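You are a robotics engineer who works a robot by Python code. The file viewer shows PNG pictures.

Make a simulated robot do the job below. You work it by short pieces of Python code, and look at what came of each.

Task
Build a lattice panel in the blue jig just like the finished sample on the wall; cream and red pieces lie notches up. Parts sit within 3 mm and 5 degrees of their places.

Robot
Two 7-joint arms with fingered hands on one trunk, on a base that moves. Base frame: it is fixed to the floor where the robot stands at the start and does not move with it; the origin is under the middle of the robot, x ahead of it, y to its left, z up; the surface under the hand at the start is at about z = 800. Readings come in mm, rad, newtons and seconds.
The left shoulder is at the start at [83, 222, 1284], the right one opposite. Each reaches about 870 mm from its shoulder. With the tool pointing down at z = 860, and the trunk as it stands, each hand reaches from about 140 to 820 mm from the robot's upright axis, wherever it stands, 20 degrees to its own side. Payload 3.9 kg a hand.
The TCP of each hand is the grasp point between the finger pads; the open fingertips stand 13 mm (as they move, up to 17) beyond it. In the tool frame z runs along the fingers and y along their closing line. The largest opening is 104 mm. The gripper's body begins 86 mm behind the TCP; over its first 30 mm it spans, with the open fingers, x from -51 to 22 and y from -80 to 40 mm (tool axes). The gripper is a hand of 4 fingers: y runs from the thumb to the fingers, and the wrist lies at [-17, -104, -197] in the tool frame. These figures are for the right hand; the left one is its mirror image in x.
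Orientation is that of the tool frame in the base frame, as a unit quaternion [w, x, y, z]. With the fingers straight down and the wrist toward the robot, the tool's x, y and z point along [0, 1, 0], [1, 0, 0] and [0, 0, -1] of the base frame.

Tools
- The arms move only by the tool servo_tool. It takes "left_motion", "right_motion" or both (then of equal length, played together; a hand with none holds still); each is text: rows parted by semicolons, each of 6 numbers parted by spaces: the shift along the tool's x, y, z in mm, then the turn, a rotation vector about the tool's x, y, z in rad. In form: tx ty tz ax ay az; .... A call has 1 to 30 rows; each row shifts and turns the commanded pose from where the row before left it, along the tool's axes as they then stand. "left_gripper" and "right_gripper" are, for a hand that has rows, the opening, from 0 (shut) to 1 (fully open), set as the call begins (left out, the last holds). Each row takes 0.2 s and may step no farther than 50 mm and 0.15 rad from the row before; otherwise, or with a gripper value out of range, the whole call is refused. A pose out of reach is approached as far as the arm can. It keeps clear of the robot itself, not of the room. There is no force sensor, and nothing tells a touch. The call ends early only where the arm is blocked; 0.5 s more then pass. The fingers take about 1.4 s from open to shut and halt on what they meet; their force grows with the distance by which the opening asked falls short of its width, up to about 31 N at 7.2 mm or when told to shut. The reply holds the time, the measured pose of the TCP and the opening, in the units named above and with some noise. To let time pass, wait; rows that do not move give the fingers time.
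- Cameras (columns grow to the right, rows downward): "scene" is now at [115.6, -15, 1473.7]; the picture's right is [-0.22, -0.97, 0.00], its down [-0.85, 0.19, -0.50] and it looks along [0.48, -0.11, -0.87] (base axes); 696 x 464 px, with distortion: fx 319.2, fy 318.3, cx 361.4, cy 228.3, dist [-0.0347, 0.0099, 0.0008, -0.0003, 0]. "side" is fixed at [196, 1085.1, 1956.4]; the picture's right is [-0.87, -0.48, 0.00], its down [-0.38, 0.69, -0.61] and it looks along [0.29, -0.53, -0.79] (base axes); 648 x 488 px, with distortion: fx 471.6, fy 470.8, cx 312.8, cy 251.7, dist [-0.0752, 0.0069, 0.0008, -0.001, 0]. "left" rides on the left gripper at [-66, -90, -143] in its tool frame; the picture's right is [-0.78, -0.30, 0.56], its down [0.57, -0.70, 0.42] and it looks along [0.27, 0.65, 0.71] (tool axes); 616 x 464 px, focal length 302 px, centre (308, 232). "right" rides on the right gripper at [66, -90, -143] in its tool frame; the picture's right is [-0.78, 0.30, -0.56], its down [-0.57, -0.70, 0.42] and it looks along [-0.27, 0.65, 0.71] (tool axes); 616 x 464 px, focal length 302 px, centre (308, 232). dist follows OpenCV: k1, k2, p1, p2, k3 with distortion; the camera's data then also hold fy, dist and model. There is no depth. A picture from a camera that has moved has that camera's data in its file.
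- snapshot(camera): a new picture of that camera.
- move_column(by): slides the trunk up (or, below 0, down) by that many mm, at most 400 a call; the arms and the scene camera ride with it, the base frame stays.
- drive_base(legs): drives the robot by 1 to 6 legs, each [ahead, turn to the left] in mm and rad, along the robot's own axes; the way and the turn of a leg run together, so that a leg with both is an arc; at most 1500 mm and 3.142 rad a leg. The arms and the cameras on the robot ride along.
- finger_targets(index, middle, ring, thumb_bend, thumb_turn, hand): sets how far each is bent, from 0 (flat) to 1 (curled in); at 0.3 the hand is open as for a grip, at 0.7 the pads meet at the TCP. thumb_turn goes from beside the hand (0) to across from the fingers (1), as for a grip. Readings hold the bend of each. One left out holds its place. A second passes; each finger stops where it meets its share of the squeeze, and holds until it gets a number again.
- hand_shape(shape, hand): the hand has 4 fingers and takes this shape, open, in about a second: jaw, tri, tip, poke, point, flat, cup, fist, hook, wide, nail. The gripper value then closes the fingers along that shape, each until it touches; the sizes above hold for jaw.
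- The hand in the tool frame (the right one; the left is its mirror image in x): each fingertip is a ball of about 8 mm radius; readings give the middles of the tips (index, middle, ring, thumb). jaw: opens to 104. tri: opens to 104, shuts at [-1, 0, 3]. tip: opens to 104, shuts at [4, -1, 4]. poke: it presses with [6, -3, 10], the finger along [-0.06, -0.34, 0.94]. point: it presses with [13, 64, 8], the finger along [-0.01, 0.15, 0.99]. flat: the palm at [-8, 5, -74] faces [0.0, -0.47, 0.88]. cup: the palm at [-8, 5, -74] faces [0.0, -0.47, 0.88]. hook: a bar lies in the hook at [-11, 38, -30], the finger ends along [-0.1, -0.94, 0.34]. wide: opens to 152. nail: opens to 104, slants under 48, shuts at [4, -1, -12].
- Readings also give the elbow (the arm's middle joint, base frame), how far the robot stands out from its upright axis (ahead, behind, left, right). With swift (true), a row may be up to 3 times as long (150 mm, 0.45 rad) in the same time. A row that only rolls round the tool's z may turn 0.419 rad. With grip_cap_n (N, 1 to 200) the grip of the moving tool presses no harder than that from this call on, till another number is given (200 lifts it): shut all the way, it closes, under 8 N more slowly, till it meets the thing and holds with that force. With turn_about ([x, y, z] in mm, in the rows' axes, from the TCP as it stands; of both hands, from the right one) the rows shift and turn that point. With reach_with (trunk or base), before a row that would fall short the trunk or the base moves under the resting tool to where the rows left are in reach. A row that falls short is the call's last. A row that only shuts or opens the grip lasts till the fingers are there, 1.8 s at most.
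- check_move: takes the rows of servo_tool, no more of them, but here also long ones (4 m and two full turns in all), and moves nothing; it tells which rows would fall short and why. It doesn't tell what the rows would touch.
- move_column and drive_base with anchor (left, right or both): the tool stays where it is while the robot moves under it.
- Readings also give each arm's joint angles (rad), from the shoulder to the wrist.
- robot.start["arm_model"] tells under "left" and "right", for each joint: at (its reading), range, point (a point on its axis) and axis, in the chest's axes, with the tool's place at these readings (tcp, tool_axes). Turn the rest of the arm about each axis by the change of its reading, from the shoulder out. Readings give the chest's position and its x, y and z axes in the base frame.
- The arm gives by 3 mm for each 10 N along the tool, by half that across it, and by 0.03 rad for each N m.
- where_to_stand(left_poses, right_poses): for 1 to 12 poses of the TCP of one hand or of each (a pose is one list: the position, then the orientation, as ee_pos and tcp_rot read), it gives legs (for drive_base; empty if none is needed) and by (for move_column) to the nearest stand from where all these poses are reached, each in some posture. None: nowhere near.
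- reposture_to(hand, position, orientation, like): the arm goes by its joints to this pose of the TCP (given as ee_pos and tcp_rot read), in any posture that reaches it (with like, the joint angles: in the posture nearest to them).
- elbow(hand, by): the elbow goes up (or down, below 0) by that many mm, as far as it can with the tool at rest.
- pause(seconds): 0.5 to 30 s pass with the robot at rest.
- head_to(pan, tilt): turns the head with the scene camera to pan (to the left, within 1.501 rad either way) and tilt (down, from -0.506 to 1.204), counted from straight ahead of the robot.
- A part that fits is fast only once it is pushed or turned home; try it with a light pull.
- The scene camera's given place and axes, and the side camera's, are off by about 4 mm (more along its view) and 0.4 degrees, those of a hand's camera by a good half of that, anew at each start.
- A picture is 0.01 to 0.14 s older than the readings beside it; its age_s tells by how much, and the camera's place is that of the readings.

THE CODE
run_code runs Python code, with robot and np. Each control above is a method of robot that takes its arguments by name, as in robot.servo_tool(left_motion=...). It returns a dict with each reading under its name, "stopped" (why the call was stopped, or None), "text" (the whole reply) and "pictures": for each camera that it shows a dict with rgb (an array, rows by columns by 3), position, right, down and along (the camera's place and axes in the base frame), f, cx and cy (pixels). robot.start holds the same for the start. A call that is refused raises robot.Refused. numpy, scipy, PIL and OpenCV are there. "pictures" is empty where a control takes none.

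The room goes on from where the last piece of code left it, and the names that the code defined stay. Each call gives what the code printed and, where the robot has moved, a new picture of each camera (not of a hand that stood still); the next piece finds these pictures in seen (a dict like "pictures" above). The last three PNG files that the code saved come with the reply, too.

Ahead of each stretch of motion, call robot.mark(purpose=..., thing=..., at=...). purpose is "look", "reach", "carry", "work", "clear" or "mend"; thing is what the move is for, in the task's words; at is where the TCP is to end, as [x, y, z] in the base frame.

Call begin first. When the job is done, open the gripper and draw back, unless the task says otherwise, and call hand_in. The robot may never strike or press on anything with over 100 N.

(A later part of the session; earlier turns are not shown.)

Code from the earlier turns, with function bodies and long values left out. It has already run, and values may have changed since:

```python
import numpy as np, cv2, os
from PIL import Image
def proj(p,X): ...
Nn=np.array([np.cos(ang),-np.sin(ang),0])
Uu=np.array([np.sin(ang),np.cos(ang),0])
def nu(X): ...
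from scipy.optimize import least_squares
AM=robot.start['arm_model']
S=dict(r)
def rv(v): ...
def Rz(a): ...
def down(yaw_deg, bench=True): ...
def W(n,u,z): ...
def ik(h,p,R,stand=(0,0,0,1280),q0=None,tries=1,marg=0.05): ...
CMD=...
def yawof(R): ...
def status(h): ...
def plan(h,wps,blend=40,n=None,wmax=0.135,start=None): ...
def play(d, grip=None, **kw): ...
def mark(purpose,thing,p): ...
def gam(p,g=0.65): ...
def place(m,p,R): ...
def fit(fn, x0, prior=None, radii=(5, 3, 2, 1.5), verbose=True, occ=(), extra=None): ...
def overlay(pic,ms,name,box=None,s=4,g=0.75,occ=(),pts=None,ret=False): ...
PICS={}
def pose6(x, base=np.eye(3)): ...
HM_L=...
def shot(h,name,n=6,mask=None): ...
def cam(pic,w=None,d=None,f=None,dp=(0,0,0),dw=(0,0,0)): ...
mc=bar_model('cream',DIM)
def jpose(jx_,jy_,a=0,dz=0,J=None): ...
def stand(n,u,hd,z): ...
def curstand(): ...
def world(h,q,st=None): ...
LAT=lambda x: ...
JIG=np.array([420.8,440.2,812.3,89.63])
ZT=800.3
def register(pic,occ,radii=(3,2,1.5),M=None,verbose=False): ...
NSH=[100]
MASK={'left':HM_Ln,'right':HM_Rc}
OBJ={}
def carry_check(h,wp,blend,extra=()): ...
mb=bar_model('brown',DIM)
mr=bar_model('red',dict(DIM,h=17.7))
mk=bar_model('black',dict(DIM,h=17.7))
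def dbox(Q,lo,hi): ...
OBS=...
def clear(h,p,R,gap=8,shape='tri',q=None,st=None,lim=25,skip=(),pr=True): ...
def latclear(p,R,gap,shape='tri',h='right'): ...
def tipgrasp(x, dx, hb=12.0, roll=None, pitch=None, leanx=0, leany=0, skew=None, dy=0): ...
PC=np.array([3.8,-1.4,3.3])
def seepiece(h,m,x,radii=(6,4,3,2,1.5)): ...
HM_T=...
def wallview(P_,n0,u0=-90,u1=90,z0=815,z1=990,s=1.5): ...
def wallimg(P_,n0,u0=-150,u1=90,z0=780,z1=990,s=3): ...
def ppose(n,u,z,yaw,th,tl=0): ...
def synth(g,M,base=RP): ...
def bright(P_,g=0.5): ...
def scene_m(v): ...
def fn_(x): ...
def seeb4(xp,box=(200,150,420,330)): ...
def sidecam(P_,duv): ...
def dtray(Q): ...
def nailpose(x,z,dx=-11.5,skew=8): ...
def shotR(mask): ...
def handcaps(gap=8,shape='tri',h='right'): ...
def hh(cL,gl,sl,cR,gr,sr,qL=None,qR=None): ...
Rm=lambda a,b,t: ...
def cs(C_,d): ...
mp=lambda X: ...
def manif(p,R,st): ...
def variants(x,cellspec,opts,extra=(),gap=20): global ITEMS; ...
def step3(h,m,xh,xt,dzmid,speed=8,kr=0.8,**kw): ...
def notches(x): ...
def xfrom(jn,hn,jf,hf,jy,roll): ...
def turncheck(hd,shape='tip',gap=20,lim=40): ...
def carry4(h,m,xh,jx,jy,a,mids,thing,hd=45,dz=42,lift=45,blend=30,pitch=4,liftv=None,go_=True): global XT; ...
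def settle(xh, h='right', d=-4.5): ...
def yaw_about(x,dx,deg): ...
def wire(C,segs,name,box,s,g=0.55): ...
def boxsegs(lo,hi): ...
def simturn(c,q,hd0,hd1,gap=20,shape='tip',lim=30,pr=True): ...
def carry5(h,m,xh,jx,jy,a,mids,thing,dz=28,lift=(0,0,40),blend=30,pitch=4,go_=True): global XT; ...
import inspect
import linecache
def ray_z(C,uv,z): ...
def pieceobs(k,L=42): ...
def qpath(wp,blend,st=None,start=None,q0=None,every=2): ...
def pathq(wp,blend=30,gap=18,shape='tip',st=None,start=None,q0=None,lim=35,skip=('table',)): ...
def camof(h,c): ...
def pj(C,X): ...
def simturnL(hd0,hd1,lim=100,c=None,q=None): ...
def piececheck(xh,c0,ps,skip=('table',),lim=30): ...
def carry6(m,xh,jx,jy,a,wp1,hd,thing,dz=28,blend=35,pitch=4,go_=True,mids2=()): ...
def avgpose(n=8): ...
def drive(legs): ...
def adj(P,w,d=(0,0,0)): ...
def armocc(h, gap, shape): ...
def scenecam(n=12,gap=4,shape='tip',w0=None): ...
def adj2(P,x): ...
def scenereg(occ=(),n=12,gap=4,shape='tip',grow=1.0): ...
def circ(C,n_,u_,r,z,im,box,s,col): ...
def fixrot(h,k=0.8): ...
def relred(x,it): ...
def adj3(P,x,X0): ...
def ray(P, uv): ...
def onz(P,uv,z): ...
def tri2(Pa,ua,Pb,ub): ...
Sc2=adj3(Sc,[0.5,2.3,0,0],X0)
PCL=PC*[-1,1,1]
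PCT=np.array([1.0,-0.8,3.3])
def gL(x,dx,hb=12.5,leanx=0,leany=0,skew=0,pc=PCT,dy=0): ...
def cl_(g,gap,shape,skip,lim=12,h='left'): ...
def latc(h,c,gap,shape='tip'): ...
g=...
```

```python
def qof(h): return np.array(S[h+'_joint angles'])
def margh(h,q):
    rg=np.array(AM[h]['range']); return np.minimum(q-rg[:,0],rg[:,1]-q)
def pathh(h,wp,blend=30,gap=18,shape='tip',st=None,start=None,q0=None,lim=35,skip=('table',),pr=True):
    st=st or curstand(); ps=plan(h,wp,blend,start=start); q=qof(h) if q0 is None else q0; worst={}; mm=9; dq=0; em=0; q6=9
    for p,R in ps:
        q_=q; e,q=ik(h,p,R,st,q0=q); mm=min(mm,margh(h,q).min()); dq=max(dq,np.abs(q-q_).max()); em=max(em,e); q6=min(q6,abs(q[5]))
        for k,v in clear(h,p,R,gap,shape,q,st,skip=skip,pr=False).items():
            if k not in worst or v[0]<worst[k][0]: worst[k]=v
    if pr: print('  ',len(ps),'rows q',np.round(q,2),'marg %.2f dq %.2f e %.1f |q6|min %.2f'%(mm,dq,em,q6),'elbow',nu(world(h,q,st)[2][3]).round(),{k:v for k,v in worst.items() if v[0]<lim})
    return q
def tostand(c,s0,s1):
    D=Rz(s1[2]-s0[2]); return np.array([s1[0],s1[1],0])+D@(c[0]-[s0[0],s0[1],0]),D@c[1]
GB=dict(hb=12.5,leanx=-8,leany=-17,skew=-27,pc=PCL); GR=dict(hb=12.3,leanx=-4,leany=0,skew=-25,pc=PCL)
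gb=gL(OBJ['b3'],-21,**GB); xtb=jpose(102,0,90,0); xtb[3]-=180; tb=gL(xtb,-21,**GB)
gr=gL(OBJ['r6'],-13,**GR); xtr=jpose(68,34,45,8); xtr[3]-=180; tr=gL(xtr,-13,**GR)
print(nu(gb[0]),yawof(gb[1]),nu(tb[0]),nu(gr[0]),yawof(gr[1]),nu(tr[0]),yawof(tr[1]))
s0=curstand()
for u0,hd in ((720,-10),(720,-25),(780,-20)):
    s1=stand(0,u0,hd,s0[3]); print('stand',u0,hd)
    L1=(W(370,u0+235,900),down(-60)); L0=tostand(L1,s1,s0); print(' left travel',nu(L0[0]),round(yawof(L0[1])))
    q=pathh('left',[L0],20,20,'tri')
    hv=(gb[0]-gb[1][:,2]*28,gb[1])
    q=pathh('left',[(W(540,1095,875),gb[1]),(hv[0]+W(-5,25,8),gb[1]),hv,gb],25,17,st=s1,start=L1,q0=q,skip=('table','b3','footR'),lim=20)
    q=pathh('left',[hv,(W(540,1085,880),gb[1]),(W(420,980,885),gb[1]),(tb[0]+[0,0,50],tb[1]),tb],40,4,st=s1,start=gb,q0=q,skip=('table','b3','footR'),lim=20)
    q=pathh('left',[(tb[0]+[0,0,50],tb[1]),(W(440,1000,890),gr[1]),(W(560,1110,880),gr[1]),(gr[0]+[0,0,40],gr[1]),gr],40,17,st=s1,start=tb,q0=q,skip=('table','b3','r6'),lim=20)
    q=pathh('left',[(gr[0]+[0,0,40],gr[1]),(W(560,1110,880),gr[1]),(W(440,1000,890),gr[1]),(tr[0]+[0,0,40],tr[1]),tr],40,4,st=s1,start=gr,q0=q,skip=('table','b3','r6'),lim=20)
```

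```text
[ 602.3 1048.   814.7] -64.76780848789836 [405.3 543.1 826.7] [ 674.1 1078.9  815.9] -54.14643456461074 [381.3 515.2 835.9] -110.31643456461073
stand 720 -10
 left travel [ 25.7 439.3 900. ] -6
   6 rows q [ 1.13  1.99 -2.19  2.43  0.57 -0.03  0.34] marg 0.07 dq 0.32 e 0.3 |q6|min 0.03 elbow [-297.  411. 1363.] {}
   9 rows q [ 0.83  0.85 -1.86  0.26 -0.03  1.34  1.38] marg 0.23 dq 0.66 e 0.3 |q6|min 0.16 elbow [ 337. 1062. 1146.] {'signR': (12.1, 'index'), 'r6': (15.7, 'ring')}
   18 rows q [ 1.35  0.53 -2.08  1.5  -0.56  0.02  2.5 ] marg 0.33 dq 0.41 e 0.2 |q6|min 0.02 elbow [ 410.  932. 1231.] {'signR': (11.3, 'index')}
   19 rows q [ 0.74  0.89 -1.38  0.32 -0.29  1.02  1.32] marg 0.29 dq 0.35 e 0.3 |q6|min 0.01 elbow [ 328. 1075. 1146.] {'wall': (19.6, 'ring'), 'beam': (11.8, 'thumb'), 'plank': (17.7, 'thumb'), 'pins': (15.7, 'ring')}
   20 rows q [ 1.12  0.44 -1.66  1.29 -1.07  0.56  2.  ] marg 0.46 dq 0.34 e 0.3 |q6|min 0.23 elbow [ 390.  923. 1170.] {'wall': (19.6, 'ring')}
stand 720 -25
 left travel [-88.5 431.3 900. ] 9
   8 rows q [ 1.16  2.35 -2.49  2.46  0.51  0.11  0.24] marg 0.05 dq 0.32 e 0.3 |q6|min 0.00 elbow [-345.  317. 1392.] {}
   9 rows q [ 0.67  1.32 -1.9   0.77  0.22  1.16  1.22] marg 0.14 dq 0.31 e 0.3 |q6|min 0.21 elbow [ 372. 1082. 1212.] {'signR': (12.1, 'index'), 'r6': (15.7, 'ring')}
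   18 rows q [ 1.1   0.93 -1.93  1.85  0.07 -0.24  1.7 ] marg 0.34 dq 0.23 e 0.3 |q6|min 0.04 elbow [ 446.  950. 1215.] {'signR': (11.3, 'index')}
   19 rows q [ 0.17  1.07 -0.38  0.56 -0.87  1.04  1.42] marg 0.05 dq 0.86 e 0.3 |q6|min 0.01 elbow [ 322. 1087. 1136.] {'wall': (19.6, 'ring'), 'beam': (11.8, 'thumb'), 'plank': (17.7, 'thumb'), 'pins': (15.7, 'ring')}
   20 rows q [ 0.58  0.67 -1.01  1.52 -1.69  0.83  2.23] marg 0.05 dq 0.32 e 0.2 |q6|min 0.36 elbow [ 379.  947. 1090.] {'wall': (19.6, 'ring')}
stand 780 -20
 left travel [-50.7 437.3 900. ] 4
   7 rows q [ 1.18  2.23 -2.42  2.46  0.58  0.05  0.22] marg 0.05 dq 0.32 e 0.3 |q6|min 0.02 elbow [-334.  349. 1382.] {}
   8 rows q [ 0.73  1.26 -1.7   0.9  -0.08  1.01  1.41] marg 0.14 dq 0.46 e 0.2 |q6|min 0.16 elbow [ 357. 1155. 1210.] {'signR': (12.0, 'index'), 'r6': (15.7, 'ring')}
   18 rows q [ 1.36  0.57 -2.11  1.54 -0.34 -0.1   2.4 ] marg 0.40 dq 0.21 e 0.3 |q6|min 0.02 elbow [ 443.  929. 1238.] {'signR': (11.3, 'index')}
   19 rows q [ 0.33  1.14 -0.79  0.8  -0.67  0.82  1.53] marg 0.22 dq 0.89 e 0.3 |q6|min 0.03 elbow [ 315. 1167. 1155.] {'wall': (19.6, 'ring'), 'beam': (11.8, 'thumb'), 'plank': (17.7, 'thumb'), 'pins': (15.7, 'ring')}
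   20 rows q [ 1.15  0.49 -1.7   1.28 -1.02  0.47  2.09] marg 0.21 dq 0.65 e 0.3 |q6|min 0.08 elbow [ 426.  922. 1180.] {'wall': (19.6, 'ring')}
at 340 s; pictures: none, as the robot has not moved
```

```python
def trace(h,wp,blend,st,start,q):
    mm=9;q6=-9;em=0;dq=0
    for p,R in plan(h,wp,blend,start=start):
        q_=q; e,q=ik(h,p,R,st,q0=q); mm=min(mm,margh(h,q).min()); q6=max(q6,q[5]); em=max(em,e); dq=max(dq,np.abs(q-q_).max())
    return q,(round(mm,2),round(q6,2),round(em),round(dq,2))
def cycle(s1,L1,qinit,pr=False):
    e,q=ik('left',*L1,s1,q0=qinit); o=[]; q0=q
    hv=(gb[0]-gb[1][:,2]*28,gb[1])
    for wp,start in (([(W(540,1095,875),gb[1]),(hv[0]+W(-5,25,8),gb[1]),hv,gb],L1),([hv,(W(540,1085,880),gb[1]),(W(430,980,885),gb[1]),(tb[0]+[0,0,50],tb[1]),tb],gb),([(tb[0]+[0,0,50],tb[1]),(W(440,1000,890),gr[1]),(W(560,1110,880),gr[1]),(gr[0]+[0,0,40],gr[1]),gr],tb),([(gr[0]+[0,0,40],gr[1]),(W(560,1110,880),gr[1]),(W(440,1000,890),gr[1]),(tr[0]+[0,0,40],tr[1]),tr],gr)):
        q,r_=trace('left',wp,40,s1,start,q); o.append(r_)
        if pr: print('     ',np.round(q,2),nu(world('left',q,s1)[2][3]).round())
    return q0,o
for z in (1277,1180):
  for n0,u0,hd in ((0,780,0),(0,780,-20),(30,850,0),(30,850,-20),(30,850,-40),(30,930,-20),(30,930,-40)):
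    s1=stand(n0,u0,hd,z); L1=(W(450,1040,885),down(-62))
    q0,o=cycle(s1,L1,[0.4,0.9,-0.8,1.9,1.2,-0.8,-0.4]); print(z,n0,u0,hd,np.round(q0,1),[tuple(map(float,t)) for t in o])
```

```text
1277 0 780 0 [ 0.1  1.3 -0.6  2.1  1.5 -0.7 -0.6] [(0.52, -0.82, 0.0, 0.33), (0.46, -0.82, 0.0, 0.39), (0.28, -0.49, 0.0, 0.32), (0.28, -0.47, 0.0, 0.32)]
1277 0 780 -20 [-0.7  2.2 -0.4  2.2  1.2  0.3  0.1] [(0.05, 0.63, 115.0, 0.36), (0.05, 0.76, 240.0, 0.41), (0.05, 0.75, 224.0, 0.69), (0.05, 0.74, 0.0, 0.55)]
1277 30 850 0 [ 0.1  1.3 -0.7  2.3  1.1 -0.7 -0.3] [(0.35, -0.77, 0.0, 0.28), (0.28, -0.79, 0.0, 0.23), (0.2, -0.49, 0.0, 0.26), (0.13, -0.46, 0.0, 0.27)]
1277 30 850 -20 [-1.   1.7  0.1  2.3  0.9 -0.1  0.2] [(0.05, 0.65, 102.0, 0.51), (0.05, 0.65, 289.0, 0.37), (0.05, 0.5, 274.0, 0.94), (0.05, 0.51, 303.0, 0.32)]
1277 30 850 -40 [-1.1  0.4  0.5  2.4  1.2 -1.  -0.8] [(0.11, -1.08, 0.0, 0.23), (0.06, -1.04, 0.0, 0.17), (0.05, -0.35, 20.0, 0.77), (0.05, -0.32, 24.0, 0.93)]
1277 30 930 -20 [-0.5  1.4 -0.4  2.4  0.7 -0.5  0.2] [(0.15, -0.43, 0.0, 0.66), (0.18, -0.51, 0.0, 0.26), (0.09, -0.09, 0.0, 0.5), (0.09, -0.08, 0.0, 0.51)]
1277 30 930 -40 [-1.1  0.8  0.2  2.5  1.  -0.7 -0.4] [(0.05, -0.73, 0.0, 0.37), (0.07, -0.64, 0.0, 0.23), (0.05, -0.39, 12.0, 0.69), (0.05, -0.39, 11.0, 0.64)]
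1180 0 780 0 [ 0.1  1.5 -0.3  2.2  1.7 -0.8 -0.5] [(0.39, -0.91, 0.0, 0.29), (0.3, -0.95, 0.0, 0.21), (0.1, -0.58, 0.0, 0.22), (0.11, -0.59, 0.0, 0.21)]
1180 0 780 -20 [ 0.8  2.3 -1.4  2.3  2.6 -0.4 -1.2] [(0.16, -0.51, 0.0, 0.27), (0.05, -0.44, 0.0, 0.57), (0.05, -0.89, 16.0, 0.73), (0.05, -1.65, 17.0, 0.18)]
1180 30 850 0 [ 0.1  1.5 -0.4  2.4  1.4 -0.8 -0.2] [(0.19, -0.87, 0.0, 0.25), (0.2, -0.93, 0.0, 0.19), (0.05, -0.96, 0.0, 0.41), (0.05, -1.21, 0.0, 0.21)]
1180 30 850 -20 [-1.1  1.4  0.6  2.5  1.6 -0.7 -0.4] [(0.06, -0.7, 0.0, 0.5), (0.05, -0.0, 224.0, 1.54), (0.05, 0.44, 210.0, 1.08), (0.05, 1.13, 3.0, 1.03)]
1180 30 850 -40 [-1.1  0.5  0.8  2.5  1.6 -1.2 -0.8] [(0.05, -1.22, 12.0, 0.23), (0.05, 0.02, 123.0, 1.66), (0.05, 0.6, 105.0, 1.37), (0.05, 0.6, 42.0, 0.77)]
1180 30 930 -20 [-1.1  1.8  0.6  2.5  1.4 -0.4  0. ] [(0.05, -0.34, 56.0, 0.69), (0.05, -0.0, 288.0, 1.41), (0.05, 0.46, 276.0, 0.55), (0.05, 0.46, 308.0, 0.62)]
1180 30 930 -40 [-1.1  0.8  0.7  2.5  1.6 -1.  -0.5] [(0.05, -0.99, 36.0, 0.22), (0.05, -0.05, 182.0, 1.6), (0.05, 0.29, 167.0, 1.41), (0.05, 0.37, 29.0, 0.94)]
at 340 s; pictures: none, as the robot has not moved
```

```python
s0=curstand(); s1=stand(0,780,0,s0[3]); cR=CMD['right']; upR=(cR[0]+[0,0,38],cR[1],14)
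MT=np.zeros((464,616),np.uint8); cv2.fillPoly(MT,[np.array(HM_T[0],np.int32)],1)
for P,yw in (((300,370,925),50),((300,350,925),35),((290,340,925),25),((270,330,920),20),((320,340,930),30)):
    c1=(W(*P),down(yw)); c0_=tostand(c1,s1,s0); C=camof('right',c1)
    px=[pj(C,W(n_,u_,826)) for n_,u_ in((337,542),(421,542),(505,542),(353,474),(489,474))]
    print(P,yw,'travel',nu(c0_[0]).round(),round(yawof(c0_[1])),[(int(a),int(b),'X' if not(0<a<616 and 0<b<464) or MT[int(b),int(a)] else '') for a,b in px],hh((tr[0],tr[1]),4,'tip',c1,15,'tip')[0])
    q=pathh('right',[upR,c0_],25,15)
```

```text
(300, 370, 925) 50 travel [500. -84. 925.] 94 [(239, 158, ''), (301, 167, ''), (348, 174, ''), (266, 214, ''), (356, 216, 'X')] 96.9
   14 rows q [ 0.64  2.17 -1.42  2.21  2.81 -0.44 -1.67] marg 0.05 dq 0.46 e 0.3 |q6|min 0.24 elbow [ 371. -306. 1412.] {}
(300, 350, 925) 35 travel [514. -98. 925.] 79 [(187, 132, ''), (255, 131, ''), (304, 130, ''), (230, 187, ''), (320, 172, '')] 113.8
   15 rows q [ 0.06  2.25 -1.24  2.32  0.98  0.36  0.24] marg 0.12 dq 0.23 e 0.3 |q6|min 0.02 elbow [ 378. -279. 1438.] {}
(290, 340, 925) 25 travel [ 514. -112.  925.] 69 [(154, 120, ''), (224, 110, ''), (274, 103, ''), (209, 173, ''), (296, 146, '')] 127.7
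   15 rows q [-1.1   1.06  0.5   1.96 -1.29  0.69  2.1 ] marg 0.05 dq 0.87 e 0.3 |q6|min 0.00 elbow [ 233. -404. 1242.] {}
(270, 330, 920) 20 travel [ 506. -133.  920.] 64 [(147, 103, ''), (215, 91, ''), (263, 83, ''), (207, 155, ''), (288, 125, '')] 145.0
   15 rows q [-1.1   0.91  0.54  1.98 -1.4   0.74  2.15] marg 0.05 dq 1.11 e 0.3 |q6|min 0.04 elbow [ 196. -403. 1220.] {}
(320, 340, 930) 30 travel [535. -91. 930.] 74 [(142, 127, ''), (219, 121, ''), (273, 117, ''), (193, 184, ''), (291, 161, '')] 115.9
   15 rows q [ 0.43  2.21 -1.55  2.28  0.79  0.26  0.45] marg 0.16 dq 0.67 e 0.3 |q6|min 0.01 elbow [ 366. -303. 1422.] {}
at 340 s; pictures: none, as the robot has not moved
```

```python
print({k:np.round(OBJ[k],1) for k in('r1','k1','k2')})
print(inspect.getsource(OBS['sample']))
r1=OBJ['r1'].copy(); r1[2]=ZT; k1=OBJ['k1'].copy(); k1[2]=ZT; k1[3]+=180; k2=OBJ['k2'].copy(); k2[2]=ZT; k2[3]+=180
ex=[(mb,102,0,90)]
print('r1'); variants(r1,(68,-34,45),[(dx,lx,ly,25) for dx in(13,-12) for lx,ly in((-10,0),(-14,0),(-17,0),(-12,10),(-12,-10))],extra=ex,gap=16)
print('k1'); variants(k1,(68,-34,135),[(-15.5,-4,0,25),(15.5,-4,0,25)],extra=ex+[(mr,68,-34,45)],gap=17)
print('k2'); variants(k2,(68,34,135),[(-15.5,-4,0,25)],extra=ex+[(mr,68,34,45)],gap=17)
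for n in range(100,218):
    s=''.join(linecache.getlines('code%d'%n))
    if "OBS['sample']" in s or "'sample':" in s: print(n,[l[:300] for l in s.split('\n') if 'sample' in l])
```

```text
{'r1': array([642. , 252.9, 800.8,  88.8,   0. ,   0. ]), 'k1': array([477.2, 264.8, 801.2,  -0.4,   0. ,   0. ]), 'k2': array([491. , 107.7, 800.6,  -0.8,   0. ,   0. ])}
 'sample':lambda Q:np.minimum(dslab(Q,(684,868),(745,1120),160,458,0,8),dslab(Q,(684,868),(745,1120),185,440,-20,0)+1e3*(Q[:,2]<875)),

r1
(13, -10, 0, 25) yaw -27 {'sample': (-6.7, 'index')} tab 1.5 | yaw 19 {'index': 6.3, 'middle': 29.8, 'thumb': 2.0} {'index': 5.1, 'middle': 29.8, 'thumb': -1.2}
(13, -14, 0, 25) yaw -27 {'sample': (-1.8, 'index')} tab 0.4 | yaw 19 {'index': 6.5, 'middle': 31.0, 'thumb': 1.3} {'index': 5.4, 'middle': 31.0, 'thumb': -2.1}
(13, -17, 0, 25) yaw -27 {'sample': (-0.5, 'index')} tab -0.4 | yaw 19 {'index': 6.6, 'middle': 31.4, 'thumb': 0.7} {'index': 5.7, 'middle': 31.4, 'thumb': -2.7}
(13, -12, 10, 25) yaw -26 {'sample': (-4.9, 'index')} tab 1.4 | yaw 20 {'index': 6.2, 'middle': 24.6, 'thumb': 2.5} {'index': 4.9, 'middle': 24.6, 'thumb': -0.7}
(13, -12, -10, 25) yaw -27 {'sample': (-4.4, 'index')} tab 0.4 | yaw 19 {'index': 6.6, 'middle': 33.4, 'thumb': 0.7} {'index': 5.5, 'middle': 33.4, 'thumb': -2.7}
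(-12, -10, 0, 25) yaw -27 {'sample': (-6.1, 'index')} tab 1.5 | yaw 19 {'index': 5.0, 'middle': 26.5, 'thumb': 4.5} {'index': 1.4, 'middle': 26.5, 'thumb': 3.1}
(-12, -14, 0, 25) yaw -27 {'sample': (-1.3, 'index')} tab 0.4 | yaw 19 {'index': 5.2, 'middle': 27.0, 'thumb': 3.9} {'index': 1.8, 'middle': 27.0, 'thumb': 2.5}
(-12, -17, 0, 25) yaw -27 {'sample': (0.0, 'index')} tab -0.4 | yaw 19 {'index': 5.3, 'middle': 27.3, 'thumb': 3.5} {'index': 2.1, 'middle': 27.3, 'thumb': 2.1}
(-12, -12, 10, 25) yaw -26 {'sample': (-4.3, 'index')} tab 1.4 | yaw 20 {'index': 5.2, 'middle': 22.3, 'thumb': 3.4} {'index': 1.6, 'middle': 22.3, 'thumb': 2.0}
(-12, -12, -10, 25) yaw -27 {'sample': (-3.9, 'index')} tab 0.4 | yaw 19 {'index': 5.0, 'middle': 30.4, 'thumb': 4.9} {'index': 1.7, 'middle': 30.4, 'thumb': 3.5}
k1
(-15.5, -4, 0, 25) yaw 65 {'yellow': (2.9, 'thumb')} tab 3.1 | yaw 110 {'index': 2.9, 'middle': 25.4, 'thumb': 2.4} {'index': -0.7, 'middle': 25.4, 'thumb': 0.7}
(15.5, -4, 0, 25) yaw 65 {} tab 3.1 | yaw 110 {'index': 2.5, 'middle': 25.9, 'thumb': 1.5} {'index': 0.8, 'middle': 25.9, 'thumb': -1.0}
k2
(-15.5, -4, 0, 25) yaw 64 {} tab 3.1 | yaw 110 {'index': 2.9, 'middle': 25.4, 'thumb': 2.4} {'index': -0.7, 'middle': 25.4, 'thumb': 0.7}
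at 340 s; pictures: none, as the robot has not moved
```

```python
ks=[k for k in PICS if 'S' in PICS[k] and 309<PICS[k]['S']['clock']<311]; print(ks)
Image.fromarray(gam(PICS[ks[0]],0.65)[0:300,360:616]).resize((1024,1200),Image.LANCZOS).save('a.png')
Image.fromarray(gam(PICS['side340'],0.7)[100:260,220:380]).resize((1120,1120),Image.LANCZOS).save('b.png')
Image.fromarray(gam(PICS['scene340'],0.7)[90:330,520:696]).resize((880,1200),Image.LANCZOS).save('c.png')
```

```text
['r237', 'l237', 'r238', 'l238', 'r239', 'l239']
at 340 s; pictures: a.png, b.png, c.png
```

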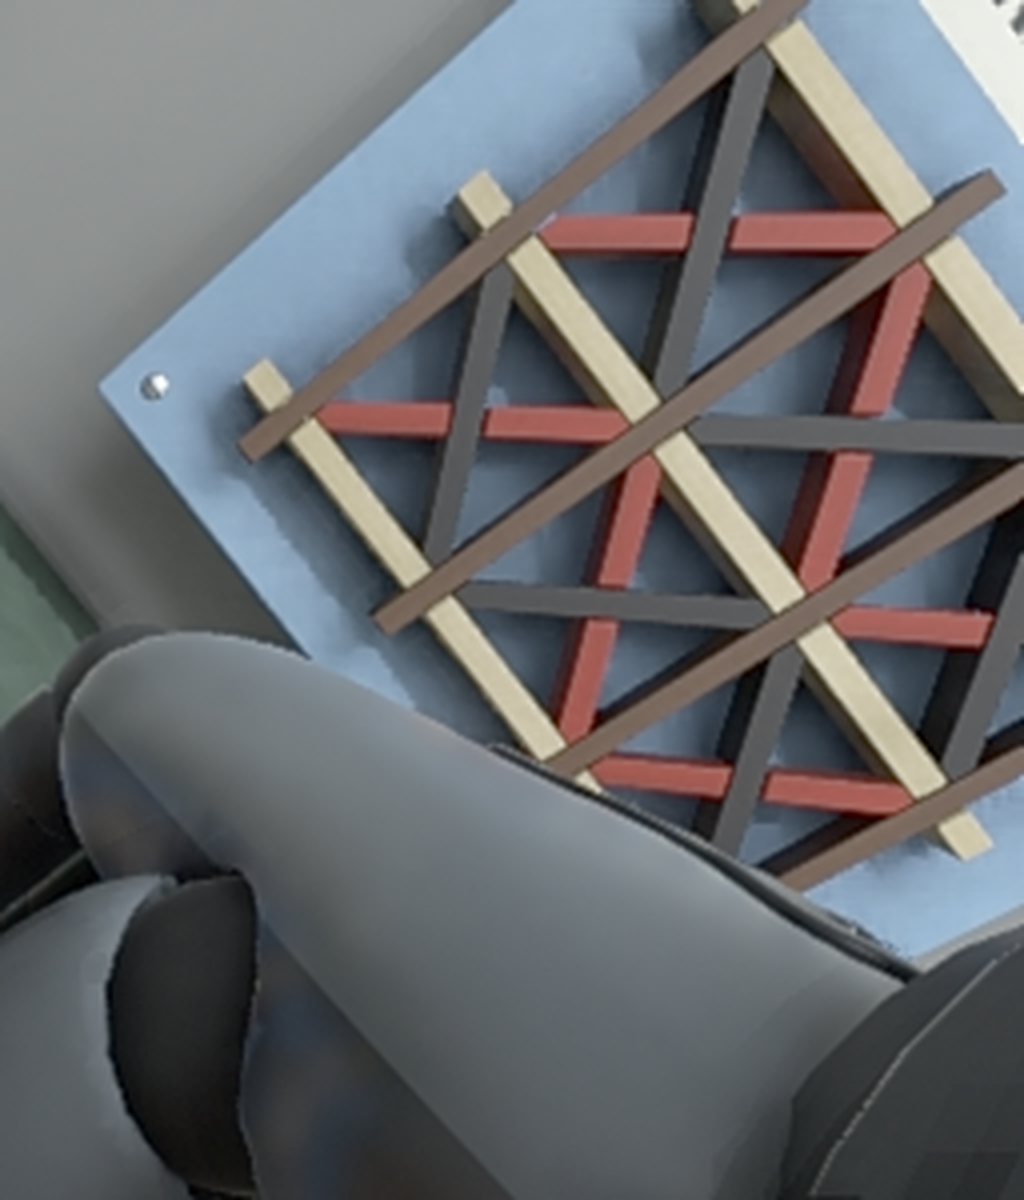

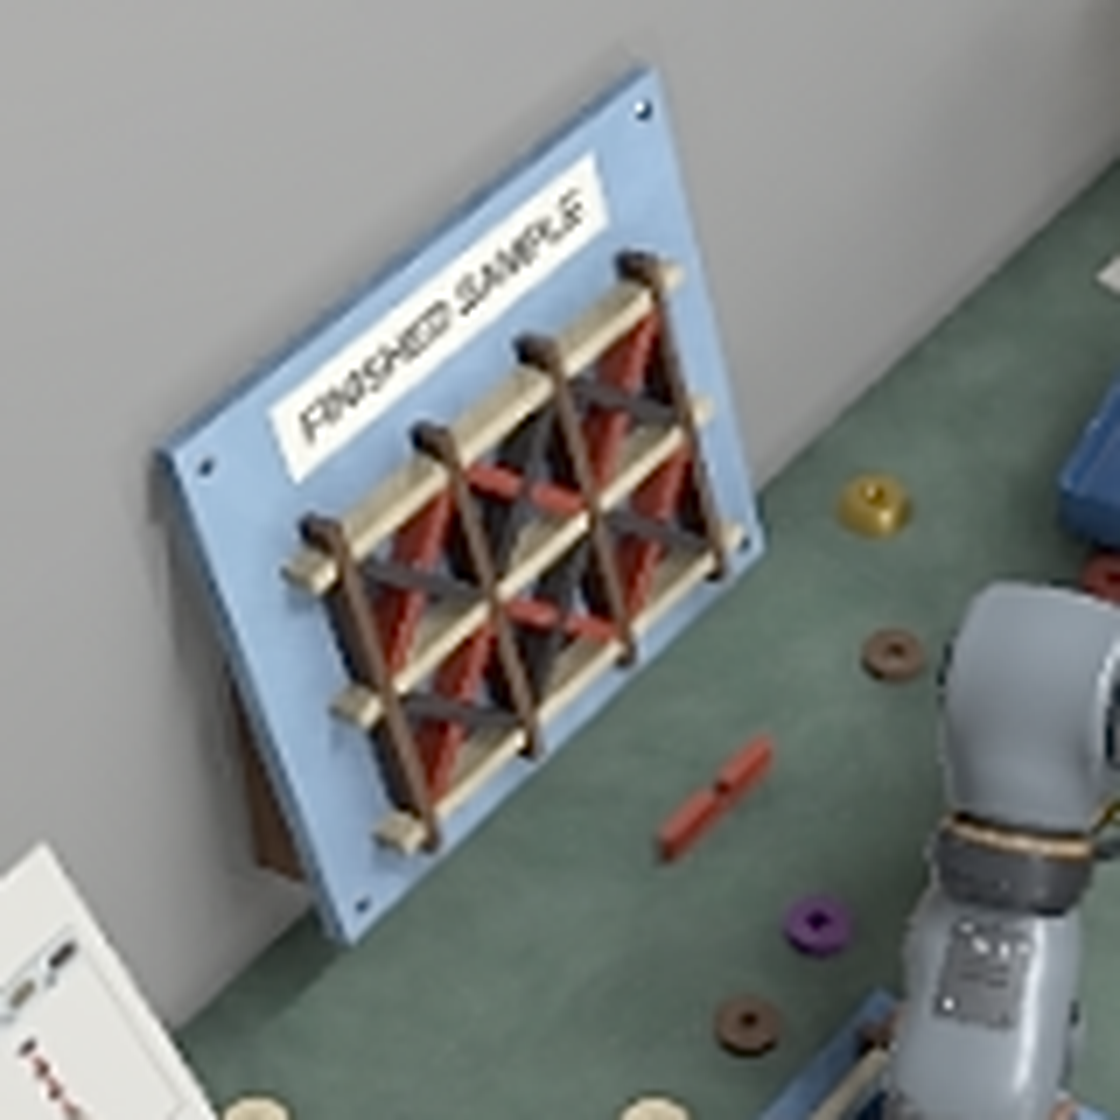

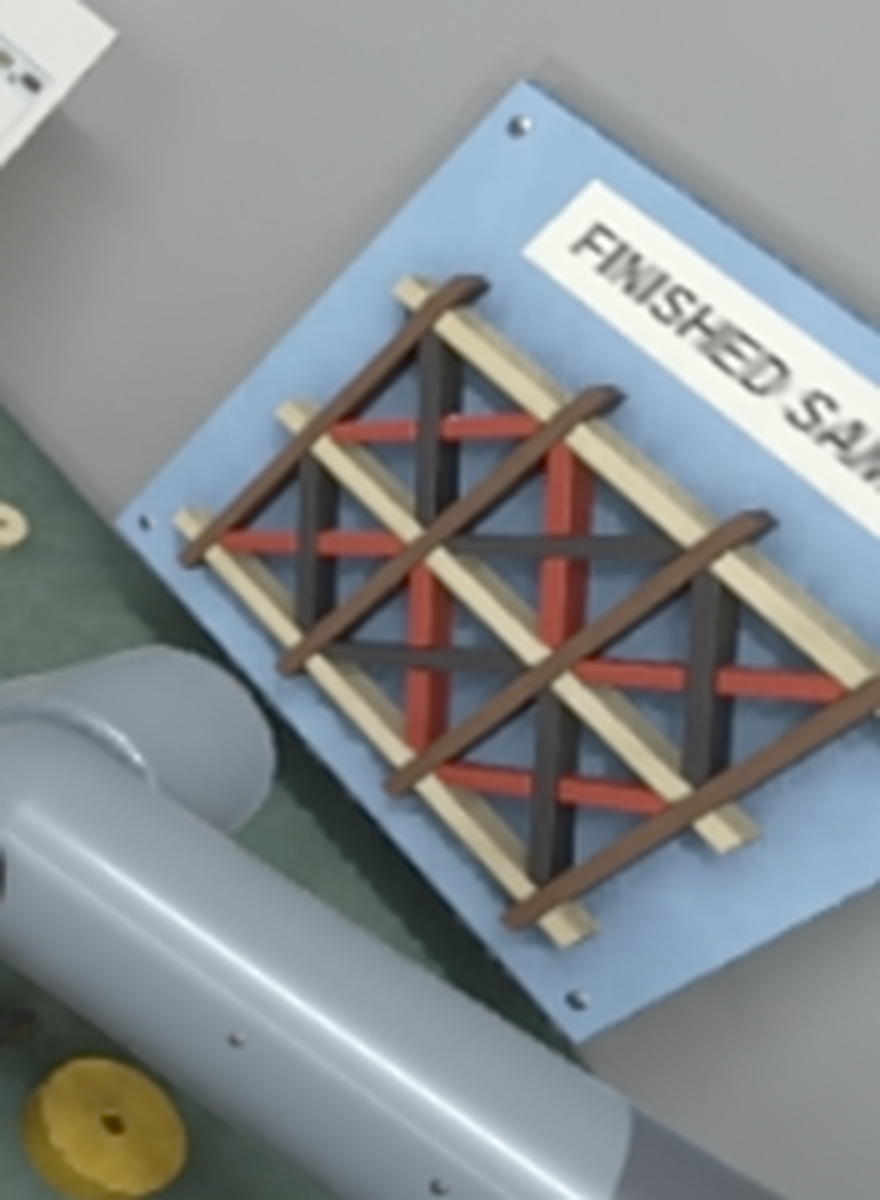

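```python
FULL=[(mc,0,y,0) for y in(-68,0,68)]+[(mb,x,0,90) for x in(-102,-34,34,102)]+[(m,x,y,a if x!=0 else 180-a) for x in(-68,0,68) for y in(-34,34) for m,a in((mr,45),(mk,135))]
def sampleM(x):
    p,R=pose6(x); E=[];B=[]
    for m,jx,jy,a in FULL:
        e,b=place(m,p+R@[jx,jy,0],R@rv([0,0,np.radians(a)])); E.append(e); B+=b
    return np.concatenate(E),B
C=cam(PICS['r237'])
pts=[((102,84,18),(245,452)),((34,84,18),(382,622)),((34,-84,18),(997,181)),((118,68,18),(257,368)),((118,0,18),(472,178)),((-118,0,18),(978,850)),((34,0,18),(662,430)),((-34,0,18),(805,625))]
def res(x):
    p,R=pose6(x); return np.concatenate([proj(C,p+R@np.array(a))-(np.array(b)/4+[360,0]) for a,b in pts])
s_=least_squares(res,[715,309,990,90,-75,0]); print(np.round(s_.x,1),np.round(s_.fun,1))
Cs=[C,cam(PICS['r213']),cam(PICS['l221'])]
XS=fit(lambda x:[(C_,sampleM(x)) for C_ in Cs],s_.x,prior=[10,10,10,3,3,3],radii=(4,3,2,1.5))
p,R=pose6(XS); print([nu(p+R@np.array(a)).tolist() for a in((102,84,18),(-34,84,18),(-102,84,18),(-34,72,18),(-34,114,0),(-34,-84,18))])
overlay(C,[sampleM(XS)],'a.png',box=(360,0,616,300),s=4)
print(onz(C,(360+100/4,385/4),870), [tri2(C,(385,96.3),Sc2,(543,194.5))])
```

```text
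[704.5 313.6 976.5  89.8 -71.9  -0.1] [-0.3 -0.4 -0.1  1.6  0.1 -0.1  0.2 -0.   1.1  0.8 -0.   0.6 -0.6 -0.9
 -0.3 -1.4]
fit n [1970, 1003, 432] rms 0.87 x [708.78, 313.0, 977.11, 89.45, -75.14, 0.09] sd [0.09, 0.02, 0.02, 0.04, 0.05, 0.01]
[[670.8, 415.3, 900.4], [669.5, 279.3, 900.6], [668.9, 211.3, 900.7], [672.6, 279.2, 912.2], [679.2, 279.1, 867.0], [712.6, 279.1, 1063.0]]
overlay box (360, 0, 616, 300) scale 4.0
[705.8 464.9 870. ] [(array([688.1, 461.4, 873.9]), 3.3)]
at 340 s; pictures: a.png
```

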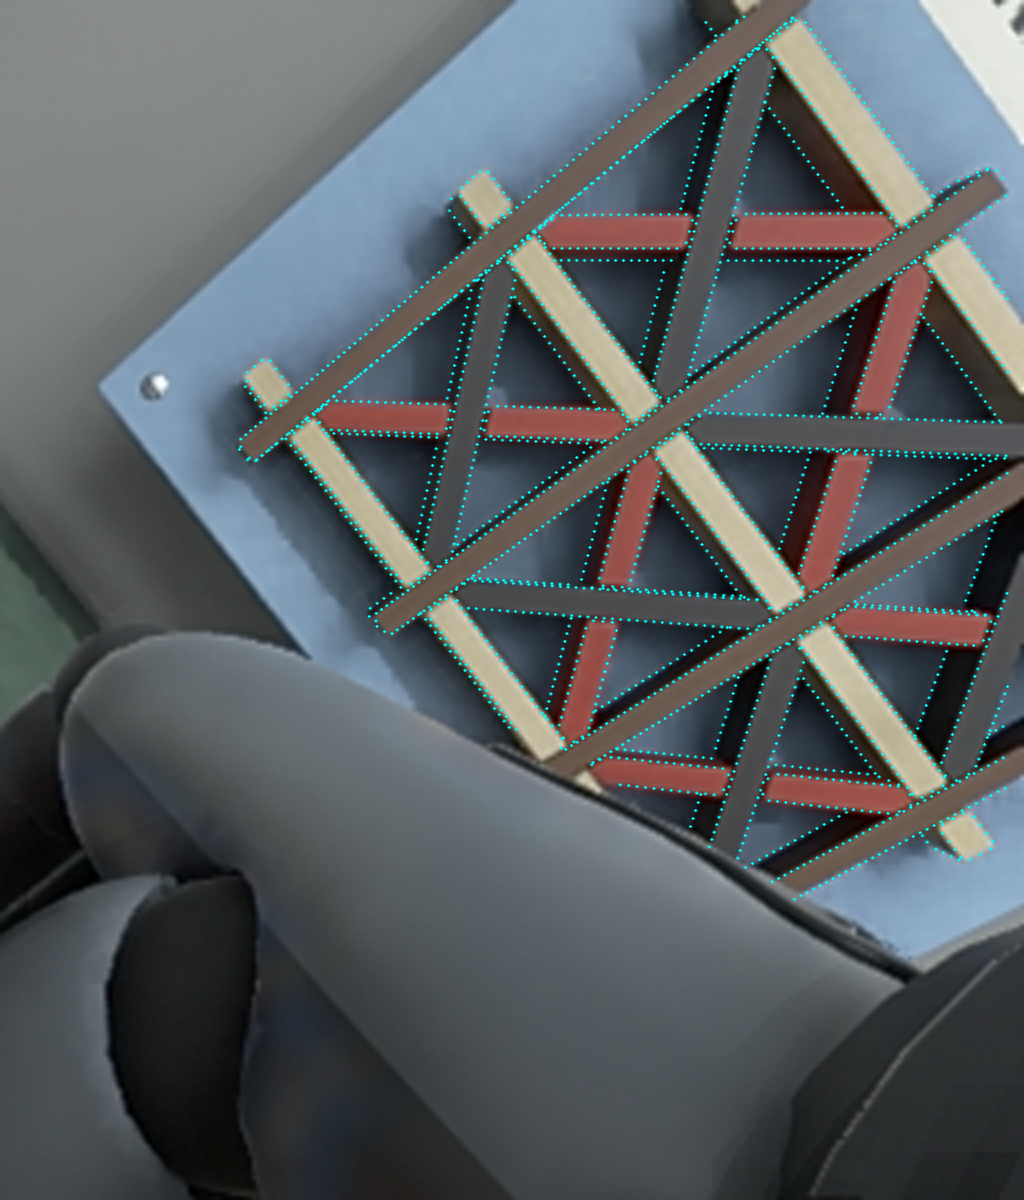

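```python
ps_,Rs_=pose6(XS); SB=sampleM(XS)[1]; SBb=[b for b in SB][:0]
BARS=[(ps_+Rs_@[0,y,9],Rs_,np.array([118,4,9])) for y in(-68,0,68)]+[(ps_+Rs_@[x,0,9],Rs_,np.array([4,84,9])) for x in(-102,-34,34,102)]+[(ps_+Rs_@[0,0,9],Rs_,np.array([102,68,9])),(ps_+Rs_@[0,-18,-4],Rs_,np.array([150,132,4]))]
def dsample(Q):
    X=Q[:,:1]*Nn+Q[:,1:2]*Uu+Q[:,2:]*np.array([0,0,1.]); return np.min([dbox((X-c)@Rb,-s,s) for c,Rb,s in BARS],0)
OBS['sample']=dsample
variants(r1,(68,-34,45),[(dx,lx,ly,25) for dx in(13,-12) for lx,ly in((-8,0),(-12,0),(-15,0),(-12,10),(-12,18))]+[(-12,-12,10,35),(13,-12,10,35),(13,-12,0,35)],extra=ex,gap=16)
```

```text
(13, -8, 0, 25) yaw -26 {'sample': (3.7, 'palm')} tab 2.0 | yaw 19 {'index': 6.3, 'middle': 29.2, 'thumb': 2.3} {'index': 5.0, 'middle': 29.2, 'thumb': -0.7}
(13, -12, 0, 25) yaw -27 {'sample': (7.2, 'index')} tab 0.9 | yaw 19 {'index': 6.4, 'middle': 30.4, 'thumb': 1.6} {'index': 5.2, 'middle': 30.4, 'thumb': -1.7}
(13, -15, 0, 25) yaw -27 {'sample': (10.2, 'index')} tab 0.1 | yaw 19 {'index': 6.5, 'middle': 31.3, 'thumb': 1.1} {'index': 5.5, 'middle': 31.3, 'thumb': -2.3}
(13, -12, 10, 25) yaw -26 {'sample': (7.8, 'index')} tab 1.4 | yaw 20 {'index': 6.2, 'middle': 24.6, 'thumb': 2.5} {'index': 4.9, 'middle': 24.6, 'thumb': -0.7}
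(13, -12, 18, 25) yaw -25 {'sample': (7.7, 'index')} tab 1.8 | yaw 21 {'index': 6.1, 'middle': 19.5, 'thumb': 3.2} {'index': 4.7, 'middle': 19.5, 'thumb': 0.1}
(-12, -8, 0, 25) yaw -26 {'sample': (1.5, 'middle')} tab 2.0 | yaw 19 {'index': 5.0, 'middle': 26.2, 'thumb': 4.8} {'index': 1.3, 'middle': 26.2, 'thumb': 3.5}
(-12, -12, 0, 25) yaw -27 {'sample': (7.3, 'middle')} tab 0.9 | yaw 19 {'index': 5.1, 'middle': 26.8, 'thumb': 4.2} {'index': 1.6, 'middle': 26.8, 'thumb': 2.8}
(-12, -15, 0, 25) yaw -27 {'sample': (10.9, 'index')} tab 0.1 | yaw 19 {'index': 5.2, 'middle': 27.1, 'thumb': 3.7} {'index': 1.9, 'middle': 27.1, 'thumb': 2.3}
(-12, -12, 10, 25) yaw -26 {'sample': (1.4, 'index')} tab 1.4 | yaw 20 {'index': 5.2, 'middle': 22.3, 'thumb': 3.4} {'index': 1.6, 'middle': 22.3, 'thumb': 2.0}
(-12, -12, 18, 25) yaw -25 {'sample': (0.8, 'index')} tab 1.8 | yaw 21 {'index': 4.5, 'middle': 18.2, 'thumb': 2.7} {'index': 1.6, 'middle': 18.2, 'thumb': 1.4}
(-12, -12, 10, 35) yaw -36 {'sample': (1.7, 'index')} tab 2.0 | yaw 10 {'index': 3.9, 'middle': 21.1, 'thumb': 5.2} {'index': 0.3, 'middle': 21.1, 'thumb': 4.5}
(13, -12, 10, 35) yaw -36 {'sample': (9.4, 'index')} tab 2.0 | yaw 10 {'index': 7.6, 'middle': 23.9, 'thumb': 1.7} {'index': 6.9, 'middle': 23.9, 'thumb': -1.4}
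(13, -12, 0, 35) yaw -37 {'sample': (8.6, 'index')} tab 1.1 | yaw 9 {'index': 7.9, 'middle': 30.2, 'thumb': 0.6} {'index': 7.3, 'middle': 30.2, 'thumb': -2.6}
at 340 s; pictures: none, as the robot has not moved
```

```python
gk2=tipgrasp(k2,-15.5,12.3,leanx=-4); gk1=tipgrasp(k1,15.5,12.3,leanx=-4); gr1=tipgrasp(r1,-12,13,leanx=-12)
tk2=tipgrasp(jpose(68,34,135,8),-15.5,12.3,leanx=-4); tk1=tipgrasp(jpose(68,-34,135,8),15.5,12.3,leanx=-4); tr1=tipgrasp(jpose(68,-34,45,9),-12,13,leanx=-12)
U=lambda c,z=45:(c[0]+[0,0,z],c[1])
for n0,u0,hd in ((0,780,0),(0,760,0),(0,760,-8),(20,750,5)):
    s1=stand(n0,u0,hd,1278); print('stand',n0,u0,hd)
    TR=(W(n0+420,u0-110,900),down(90)); CP=(W(440,330,915),down(75))
    e,q=ik('right',*TR,s1,q0=[0.3,1.0,-0.8,2.2,1.2,-0.85,-0.5]); print('  ',np.round(q,2))
    o=[]
    for nm,wp,start in (('cam',[CP],TR),('k2 place',[U(tk2),tk2],CP),('r1 pick',[U(tk2),(W(570,280,880),gr1[1]),(gr1[0]+W(-15,0,25),gr1[1]),gr1],tk2),('r1 place',[(gr1[0]+W(-15,0,25),gr1[1]),(W(570,290,880),gr1[1]),U(tr1),tr1],gr1),('k1 pick',[U(tr1),U(gk1,60),gk1],tr1),('k1 place',[U(gk1,60),U(tk1),tk1],gk1)):
        q,r_=trace('right',wp,30,s1,start,q); print('    ',nm,np.round(q,2),tuple(map(float,r_)),nu(world('right',q,s1)[2][3]).round())
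    q0,o=cycle(s1,(W(450,1040,885),down(-62)),[0.4,0.9,-0.8,1.9,1.2,-0.8,-0.4]); print('   left',[tuple(map(float,t)) for t in o])
```

```text
stand 0 780 0
   [ 0.41  1.07 -0.81  2.16  1.4  -1.   -0.68]
     cam [ 0.07  1.49 -0.35  1.62  2.14 -1.13 -1.45] (0.35, -0.95, 0.0, 0.12) [ 107.  270. 1246.]
     k2 place [ 0.29  1.15 -0.67  1.81  1.82 -1.26 -1.53] (0.62, -1.14, 0.0, 0.09) [ 156.  305. 1158.]
     r1 pick [ 0.3   0.77 -0.34  1.04  0.39 -0.49  0.76] (0.62, -0.19, 0.0, 0.42) [ 180.  369. 1084.]
     r1 place [-0.25  1.09 -0.48  2.02  0.46 -0.39  0.53] (0.41, -0.39, 0.0, 0.24) [  38.  307. 1133.]
     k1 pick [ 0.93  1.26 -2.19  0.87  0.33  1.09  0.74] (0.37, 1.09, 0.0, 0.76) [ 225.  309. 1232.]
     k1 place [ 1.28  1.17 -2.23  1.37 -0.23  0.96  0.74] (0.32, 1.08, 0.0, 0.15) [ 281.  343. 1281.]
   left [(0.53, -0.82, 0.0, 0.34), (0.46, -0.82, 0.0, 0.39), (0.28, -0.49, 0.0, 0.33), (0.28, -0.47, 0.0, 0.32)]
stand 0 760 0
   [ 0.41  1.07 -0.81  2.16  1.4  -1.   -0.68]
     cam [ 0.06  1.5  -0.36  1.69  2.13 -1.09 -1.4 ] (0.35, -0.94, 0.0, 0.11) [ 106.  250. 1248.]
     k2 place [ 0.3   1.13 -0.69  1.84  1.79 -1.24 -1.48] (0.58, -1.1, 0.0, 0.09) [ 160.  289. 1153.]
     r1 pick [ 0.27  0.73 -0.3   1.1   0.31 -0.53  0.79] (0.59, -0.24, 0.0, 0.39) [ 174.  356. 1074.]
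     r1 place [-0.25  1.02 -0.48  2.04  0.42 -0.45  0.51] (0.39, -0.45, 0.0, 0.23) [  35.  298. 1116.]
     k1 pick [ 0.38  1.26 -0.74  1.09  2.28 -1.1  -1.67] (0.39, -0.12, 0.0, 1.15) [ 166.  275. 1192.]
     k1 place [ 0.56  1.15 -0.92  1.63  1.96 -1.22 -1.6 ] (0.54, -1.1, 0.0, 0.15) [ 208.  297. 1180.]
   left [(0.32, -0.83, 2.0, 0.39), (0.4, -0.89, 0.0, 0.53), (0.3, -0.61, 0.0, 0.36), (0.29, -0.59, 0.0, 0.36)]
stand 0 760 -8
   [ 0.57  0.89 -0.91  2.05  1.39 -1.08 -0.72]
     cam [ 0.36  1.3  -0.53  1.63  1.95 -1.2  -1.32] (0.46, -1.07, 0.0, 0.1) [  91.  251. 1207.]
     k2 place [ 0.49  0.96 -0.82  1.74  1.74 -1.32 -1.47] (0.67, -1.21, 0.0, 0.08) [ 148.  299. 1133.]
     r1 pick [ 0.47  0.61 -0.44  0.95  0.31 -0.51  0.75] (0.67, -0.46, 0.0, 0.26) [ 178.  366. 1078.]
     r1 place [-0.02  0.95 -0.65  1.98  0.49 -0.52  0.42] (0.45, -0.52, 0.0, 0.25) [  26.  304. 1096.]
     k1 pick [ 0.55  1.05 -0.72  1.    2.05 -1.19 -1.6 ] (0.44, -0.35, 0.0, 0.59) [ 151.  284. 1163.]
     k1 place [ 0.67  0.92 -0.93  1.51  1.85 -1.34 -1.58] (0.66, -1.19, 0.0, 0.16) [ 190.  310. 1150.]
   left [(0.5, -0.66, 0.0, 0.3), (0.36, -0.81, 0.0, 0.27), (0.21, -0.27, 0.0, 0.4), (0.21, -0.26, 0.0, 0.36)]
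stand 20 750 5
   [ 0.3   1.19 -0.73  2.22  1.42 -0.94 -0.67]
     cam [-0.33  1.71 -0.16  1.77  2.38 -0.92 -1.55] (0.28, -0.8, 0.0, 0.17) [ 139.  247. 1308.]
     k2 place [ 0.12  1.26 -0.61  1.97  1.82 -1.13 -1.47] (0.46, -0.93, 0.0, 0.11) [ 181.  271. 1177.]
     r1 pick [ 1.36  1.1  -2.52  1.26  2.81  0.39 -0.  ] (0.05, 0.52, 22.0, 0.61) [ 350.  352. 1286.]
     r1 place [ 1.46  1.43 -2.4   2.18  2.55  0.62 -0.74] (0.05, 0.62, 28.0, 0.2) [ 288.  301. 1334.]
     k1 pick [ 1.09  1.42 -2.47  1.21  0.54  0.97  0.55] (0.05, 0.97, 0.0, 1.06) [ 266.  284. 1280.]
     k1 place [ 1.41  1.25 -2.45  1.59 -0.08  0.8   0.63] (0.05, 0.96, 0.0, 0.18) [ 325.  327. 1311.]
   left [(0.32, -0.88, 2.0, 0.39), (0.33, -0.9, 0.0, 0.61), (0.29, -0.67, 0.0, 0.36), (0.29, -0.64, 0.0, 0.36)]
at 340 s; pictures: none, as the robot has not moved
```

```python
s1=stand(0,770,-6,1278); s0=curstand()
TR=(W(410,615,910),down(84)); L1=(W(445,1030,915),down(-62))
e,qT=ik('right',*TR,s1,q0=[0.3,1.0,-0.8,2.2,1.2,-0.85,-0.5])
for P,yw in (((440,330,915),75),((440,340,915),60),((420,345,915),50),((400,345,915),55),((380,350,915),55)):
    c1=(W(*P),down(yw)); C=camof('right',c1)
    px=[pj(C,W(n_,u_,826)) for n_,u_ in((337,542),(421,542),(505,542),(353,474),(489,474))]
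    q,r_=trace('right',[c1],30,s1,TR,qT)
    print(P,yw,nu(C['position']).round(),[(int(a),int(b),'X' if not(0<a<616 and 0<b<464) or MT[int(b),int(a)] else '') for a,b in px],hh(tr,4,'tip',c1,4,'tip')[0],np.round(q,2),tuple(map(float,r_)))
OBS['k1']=pieceobs('k1')
cR=CMD['right']; upR=(cR[0]+[0,0,36],cR[1],14)
wpA=[upR,(W(470,170,880),gk2[1]),(gk2[0]+[0,0,40],gk2[1],25),(gk2[0]+[0,0,27],gk2[1],12)]
q=pathh('right',wpA+[(gk2[0],gk2[1],8)],30,18,lim=30)
TR0=tostand(TR,s1,s0); L0=tostand(L1,s1,s0); print(nu(TR0[0]),yawof(TR0[1]),nu(L0[0]),yawof(L0[1]))
q=pathh('right',[U(gk2,50),TR0],30,4,start=gk2,q0=q,lim=30)
ql=pathh('left',[L0],30,20,'tri')
```

```text
(440, 330, 915) 75 [ 353.  260. 1058.] [(194, 97, ''), (266, 137, ''), (324, 170, ''), (189, 148, ''), (309, 206, '')] 107.1 [ 0.29  1.34 -0.47  1.62  1.99 -1.2  -1.36] (0.36, -1.01, 0.0, 0.12)
(440, 340, 915) 60 [ 338.  295. 1058.] [(125, 94, ''), (218, 126, ''), (288, 150, ''), (137, 159, ''), (281, 194, '')] 99.4 [ 0.16  1.41 -0.42  1.76  1.94 -0.97 -1.09] (0.35, -0.93, 0.0, 0.09)
(420, 345, 915) 50 [ 312.  318. 1058.] [(104, 107, ''), (205, 127, ''), (276, 141, ''), (133, 177, ''), (278, 190, '')] 92.1 [ 0.    1.53 -0.36  1.91  1.92 -0.76 -0.9 ] (0.34, -0.76, 0.0, 0.09)
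(400, 345, 915) 55 [ 294.  309. 1058.] [(153, 113, ''), (239, 136, ''), (303, 153, ''), (174, 177, ''), (303, 198, '')] 90.1 [-0.06  1.57 -0.33  1.92  2.02 -0.78 -1.04] (0.33, -0.78, 0.0, 0.1)
(380, 350, 915) 55 [ 274.  314. 1058.] [(176, 123, ''), (257, 144, ''), (316, 159, ''), (198, 186, ''), (318, 204, '')] 87.8 [-0.16  1.64 -0.28  1.98  2.08 -0.71 -1.07] (0.32, -0.71, 0.0, 0.14)
   16 rows q [-0.13  1.24 -0.72  2.03  0.24 -0.43  0.84] marg 0.31 dq 0.22 e 0.3 |q6|min 0.43 elbow [ 388. -304. 1164.] {}
[381.1 217.1 910. ] 134.12612709397257 [ 85. 510. 915.] -11.873872906027447
   11 rows q [ 0.86  1.27 -1.27  2.19  1.6  -0.71 -0.65] marg 0.25 dq 0.22 e 0.2 |q6|min 0.38 elbow [ 492. -172. 1240.] {}
   4 rows q [ 1.08  1.81 -1.69  2.25  1.88 -0.32 -0.69] marg 0.26 dq 0.11 e 0.3 |q6|min 0.32 elbow [-257.  452. 1348.] {}
at 340 s; pictures: none, as the robot has not moved
```

```python
fixrot('right',0.5); cR=CMD['right']; wpA[0]=(cR[0]+[0,0,36],cR[1],14)
assert carry_check('right',wpA,30,[gk2])
ps=plan('right',wpA,30); print([latclear(p,R,15,'tip') for p,R in ps[:3]])
mark('reach','black piece',gk2[0])
play({'right':ps[:3]}); play({'right':ps[3:]},{'right':0.18}); status('right')
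MASK['right']=HM_T
xo=seepiece('right',mk,k2)
NSH[0]+=1; A=shot('left','l%d'%NSH[0],n=6,mask=HM_L); CL,_=register(A,[]); overlay(CL,[LAT(JIG)],'b.png',box=(220,60,450,260),s=6,g=0.6)
```

```text
14 every row is in reach
[{'index': -0.1, 'middle': 29.4, 'thumb': 0.5}, {'index': 11.9, 'middle': 42.9, 'thumb': 11.5}, {'index': 27.9, 'middle': 59.6, 'thumb': 26.5}]
right t 343.3 nu [512.7 107.9 841.5] yaw 64.26 err [ 2.2  1.  -1.4] rot [ 0.41 -0.01  0.1 ] gap 16.3 stopped None
   tips [[7.6, 15.6, 5.2], [-11.1, -4.1, -46.1], [-29.8, -6.6, -55.7], [0.1, -18.5, 2.9]] q [-0.154, 1.295, -0.663, 2.103, 0.298, -0.457, 0.827] elbow [ 391.  -312.3 1179.6] chest [-0.7, -0.5, 1277.0]
fit n [120] rms 0.54 x [492.74, 108.4, 800.0, 179.15] sd [0.1, 0.11, 0.28, 0.08]
overlay box (118, 223, 360, 367) scale 4.0
 moved [ 1.7  0.7 -0.3 -0.1  0.   0. ]
 pinch at [-14.5   0.5  39.3]
 reg left [-1.  -0.2  0.7] [0.   0.01 0.01]
overlay box (220, 60, 450, 260) scale 6.0
at 343 s; pictures: scene, right, side, a.png, b.png
```

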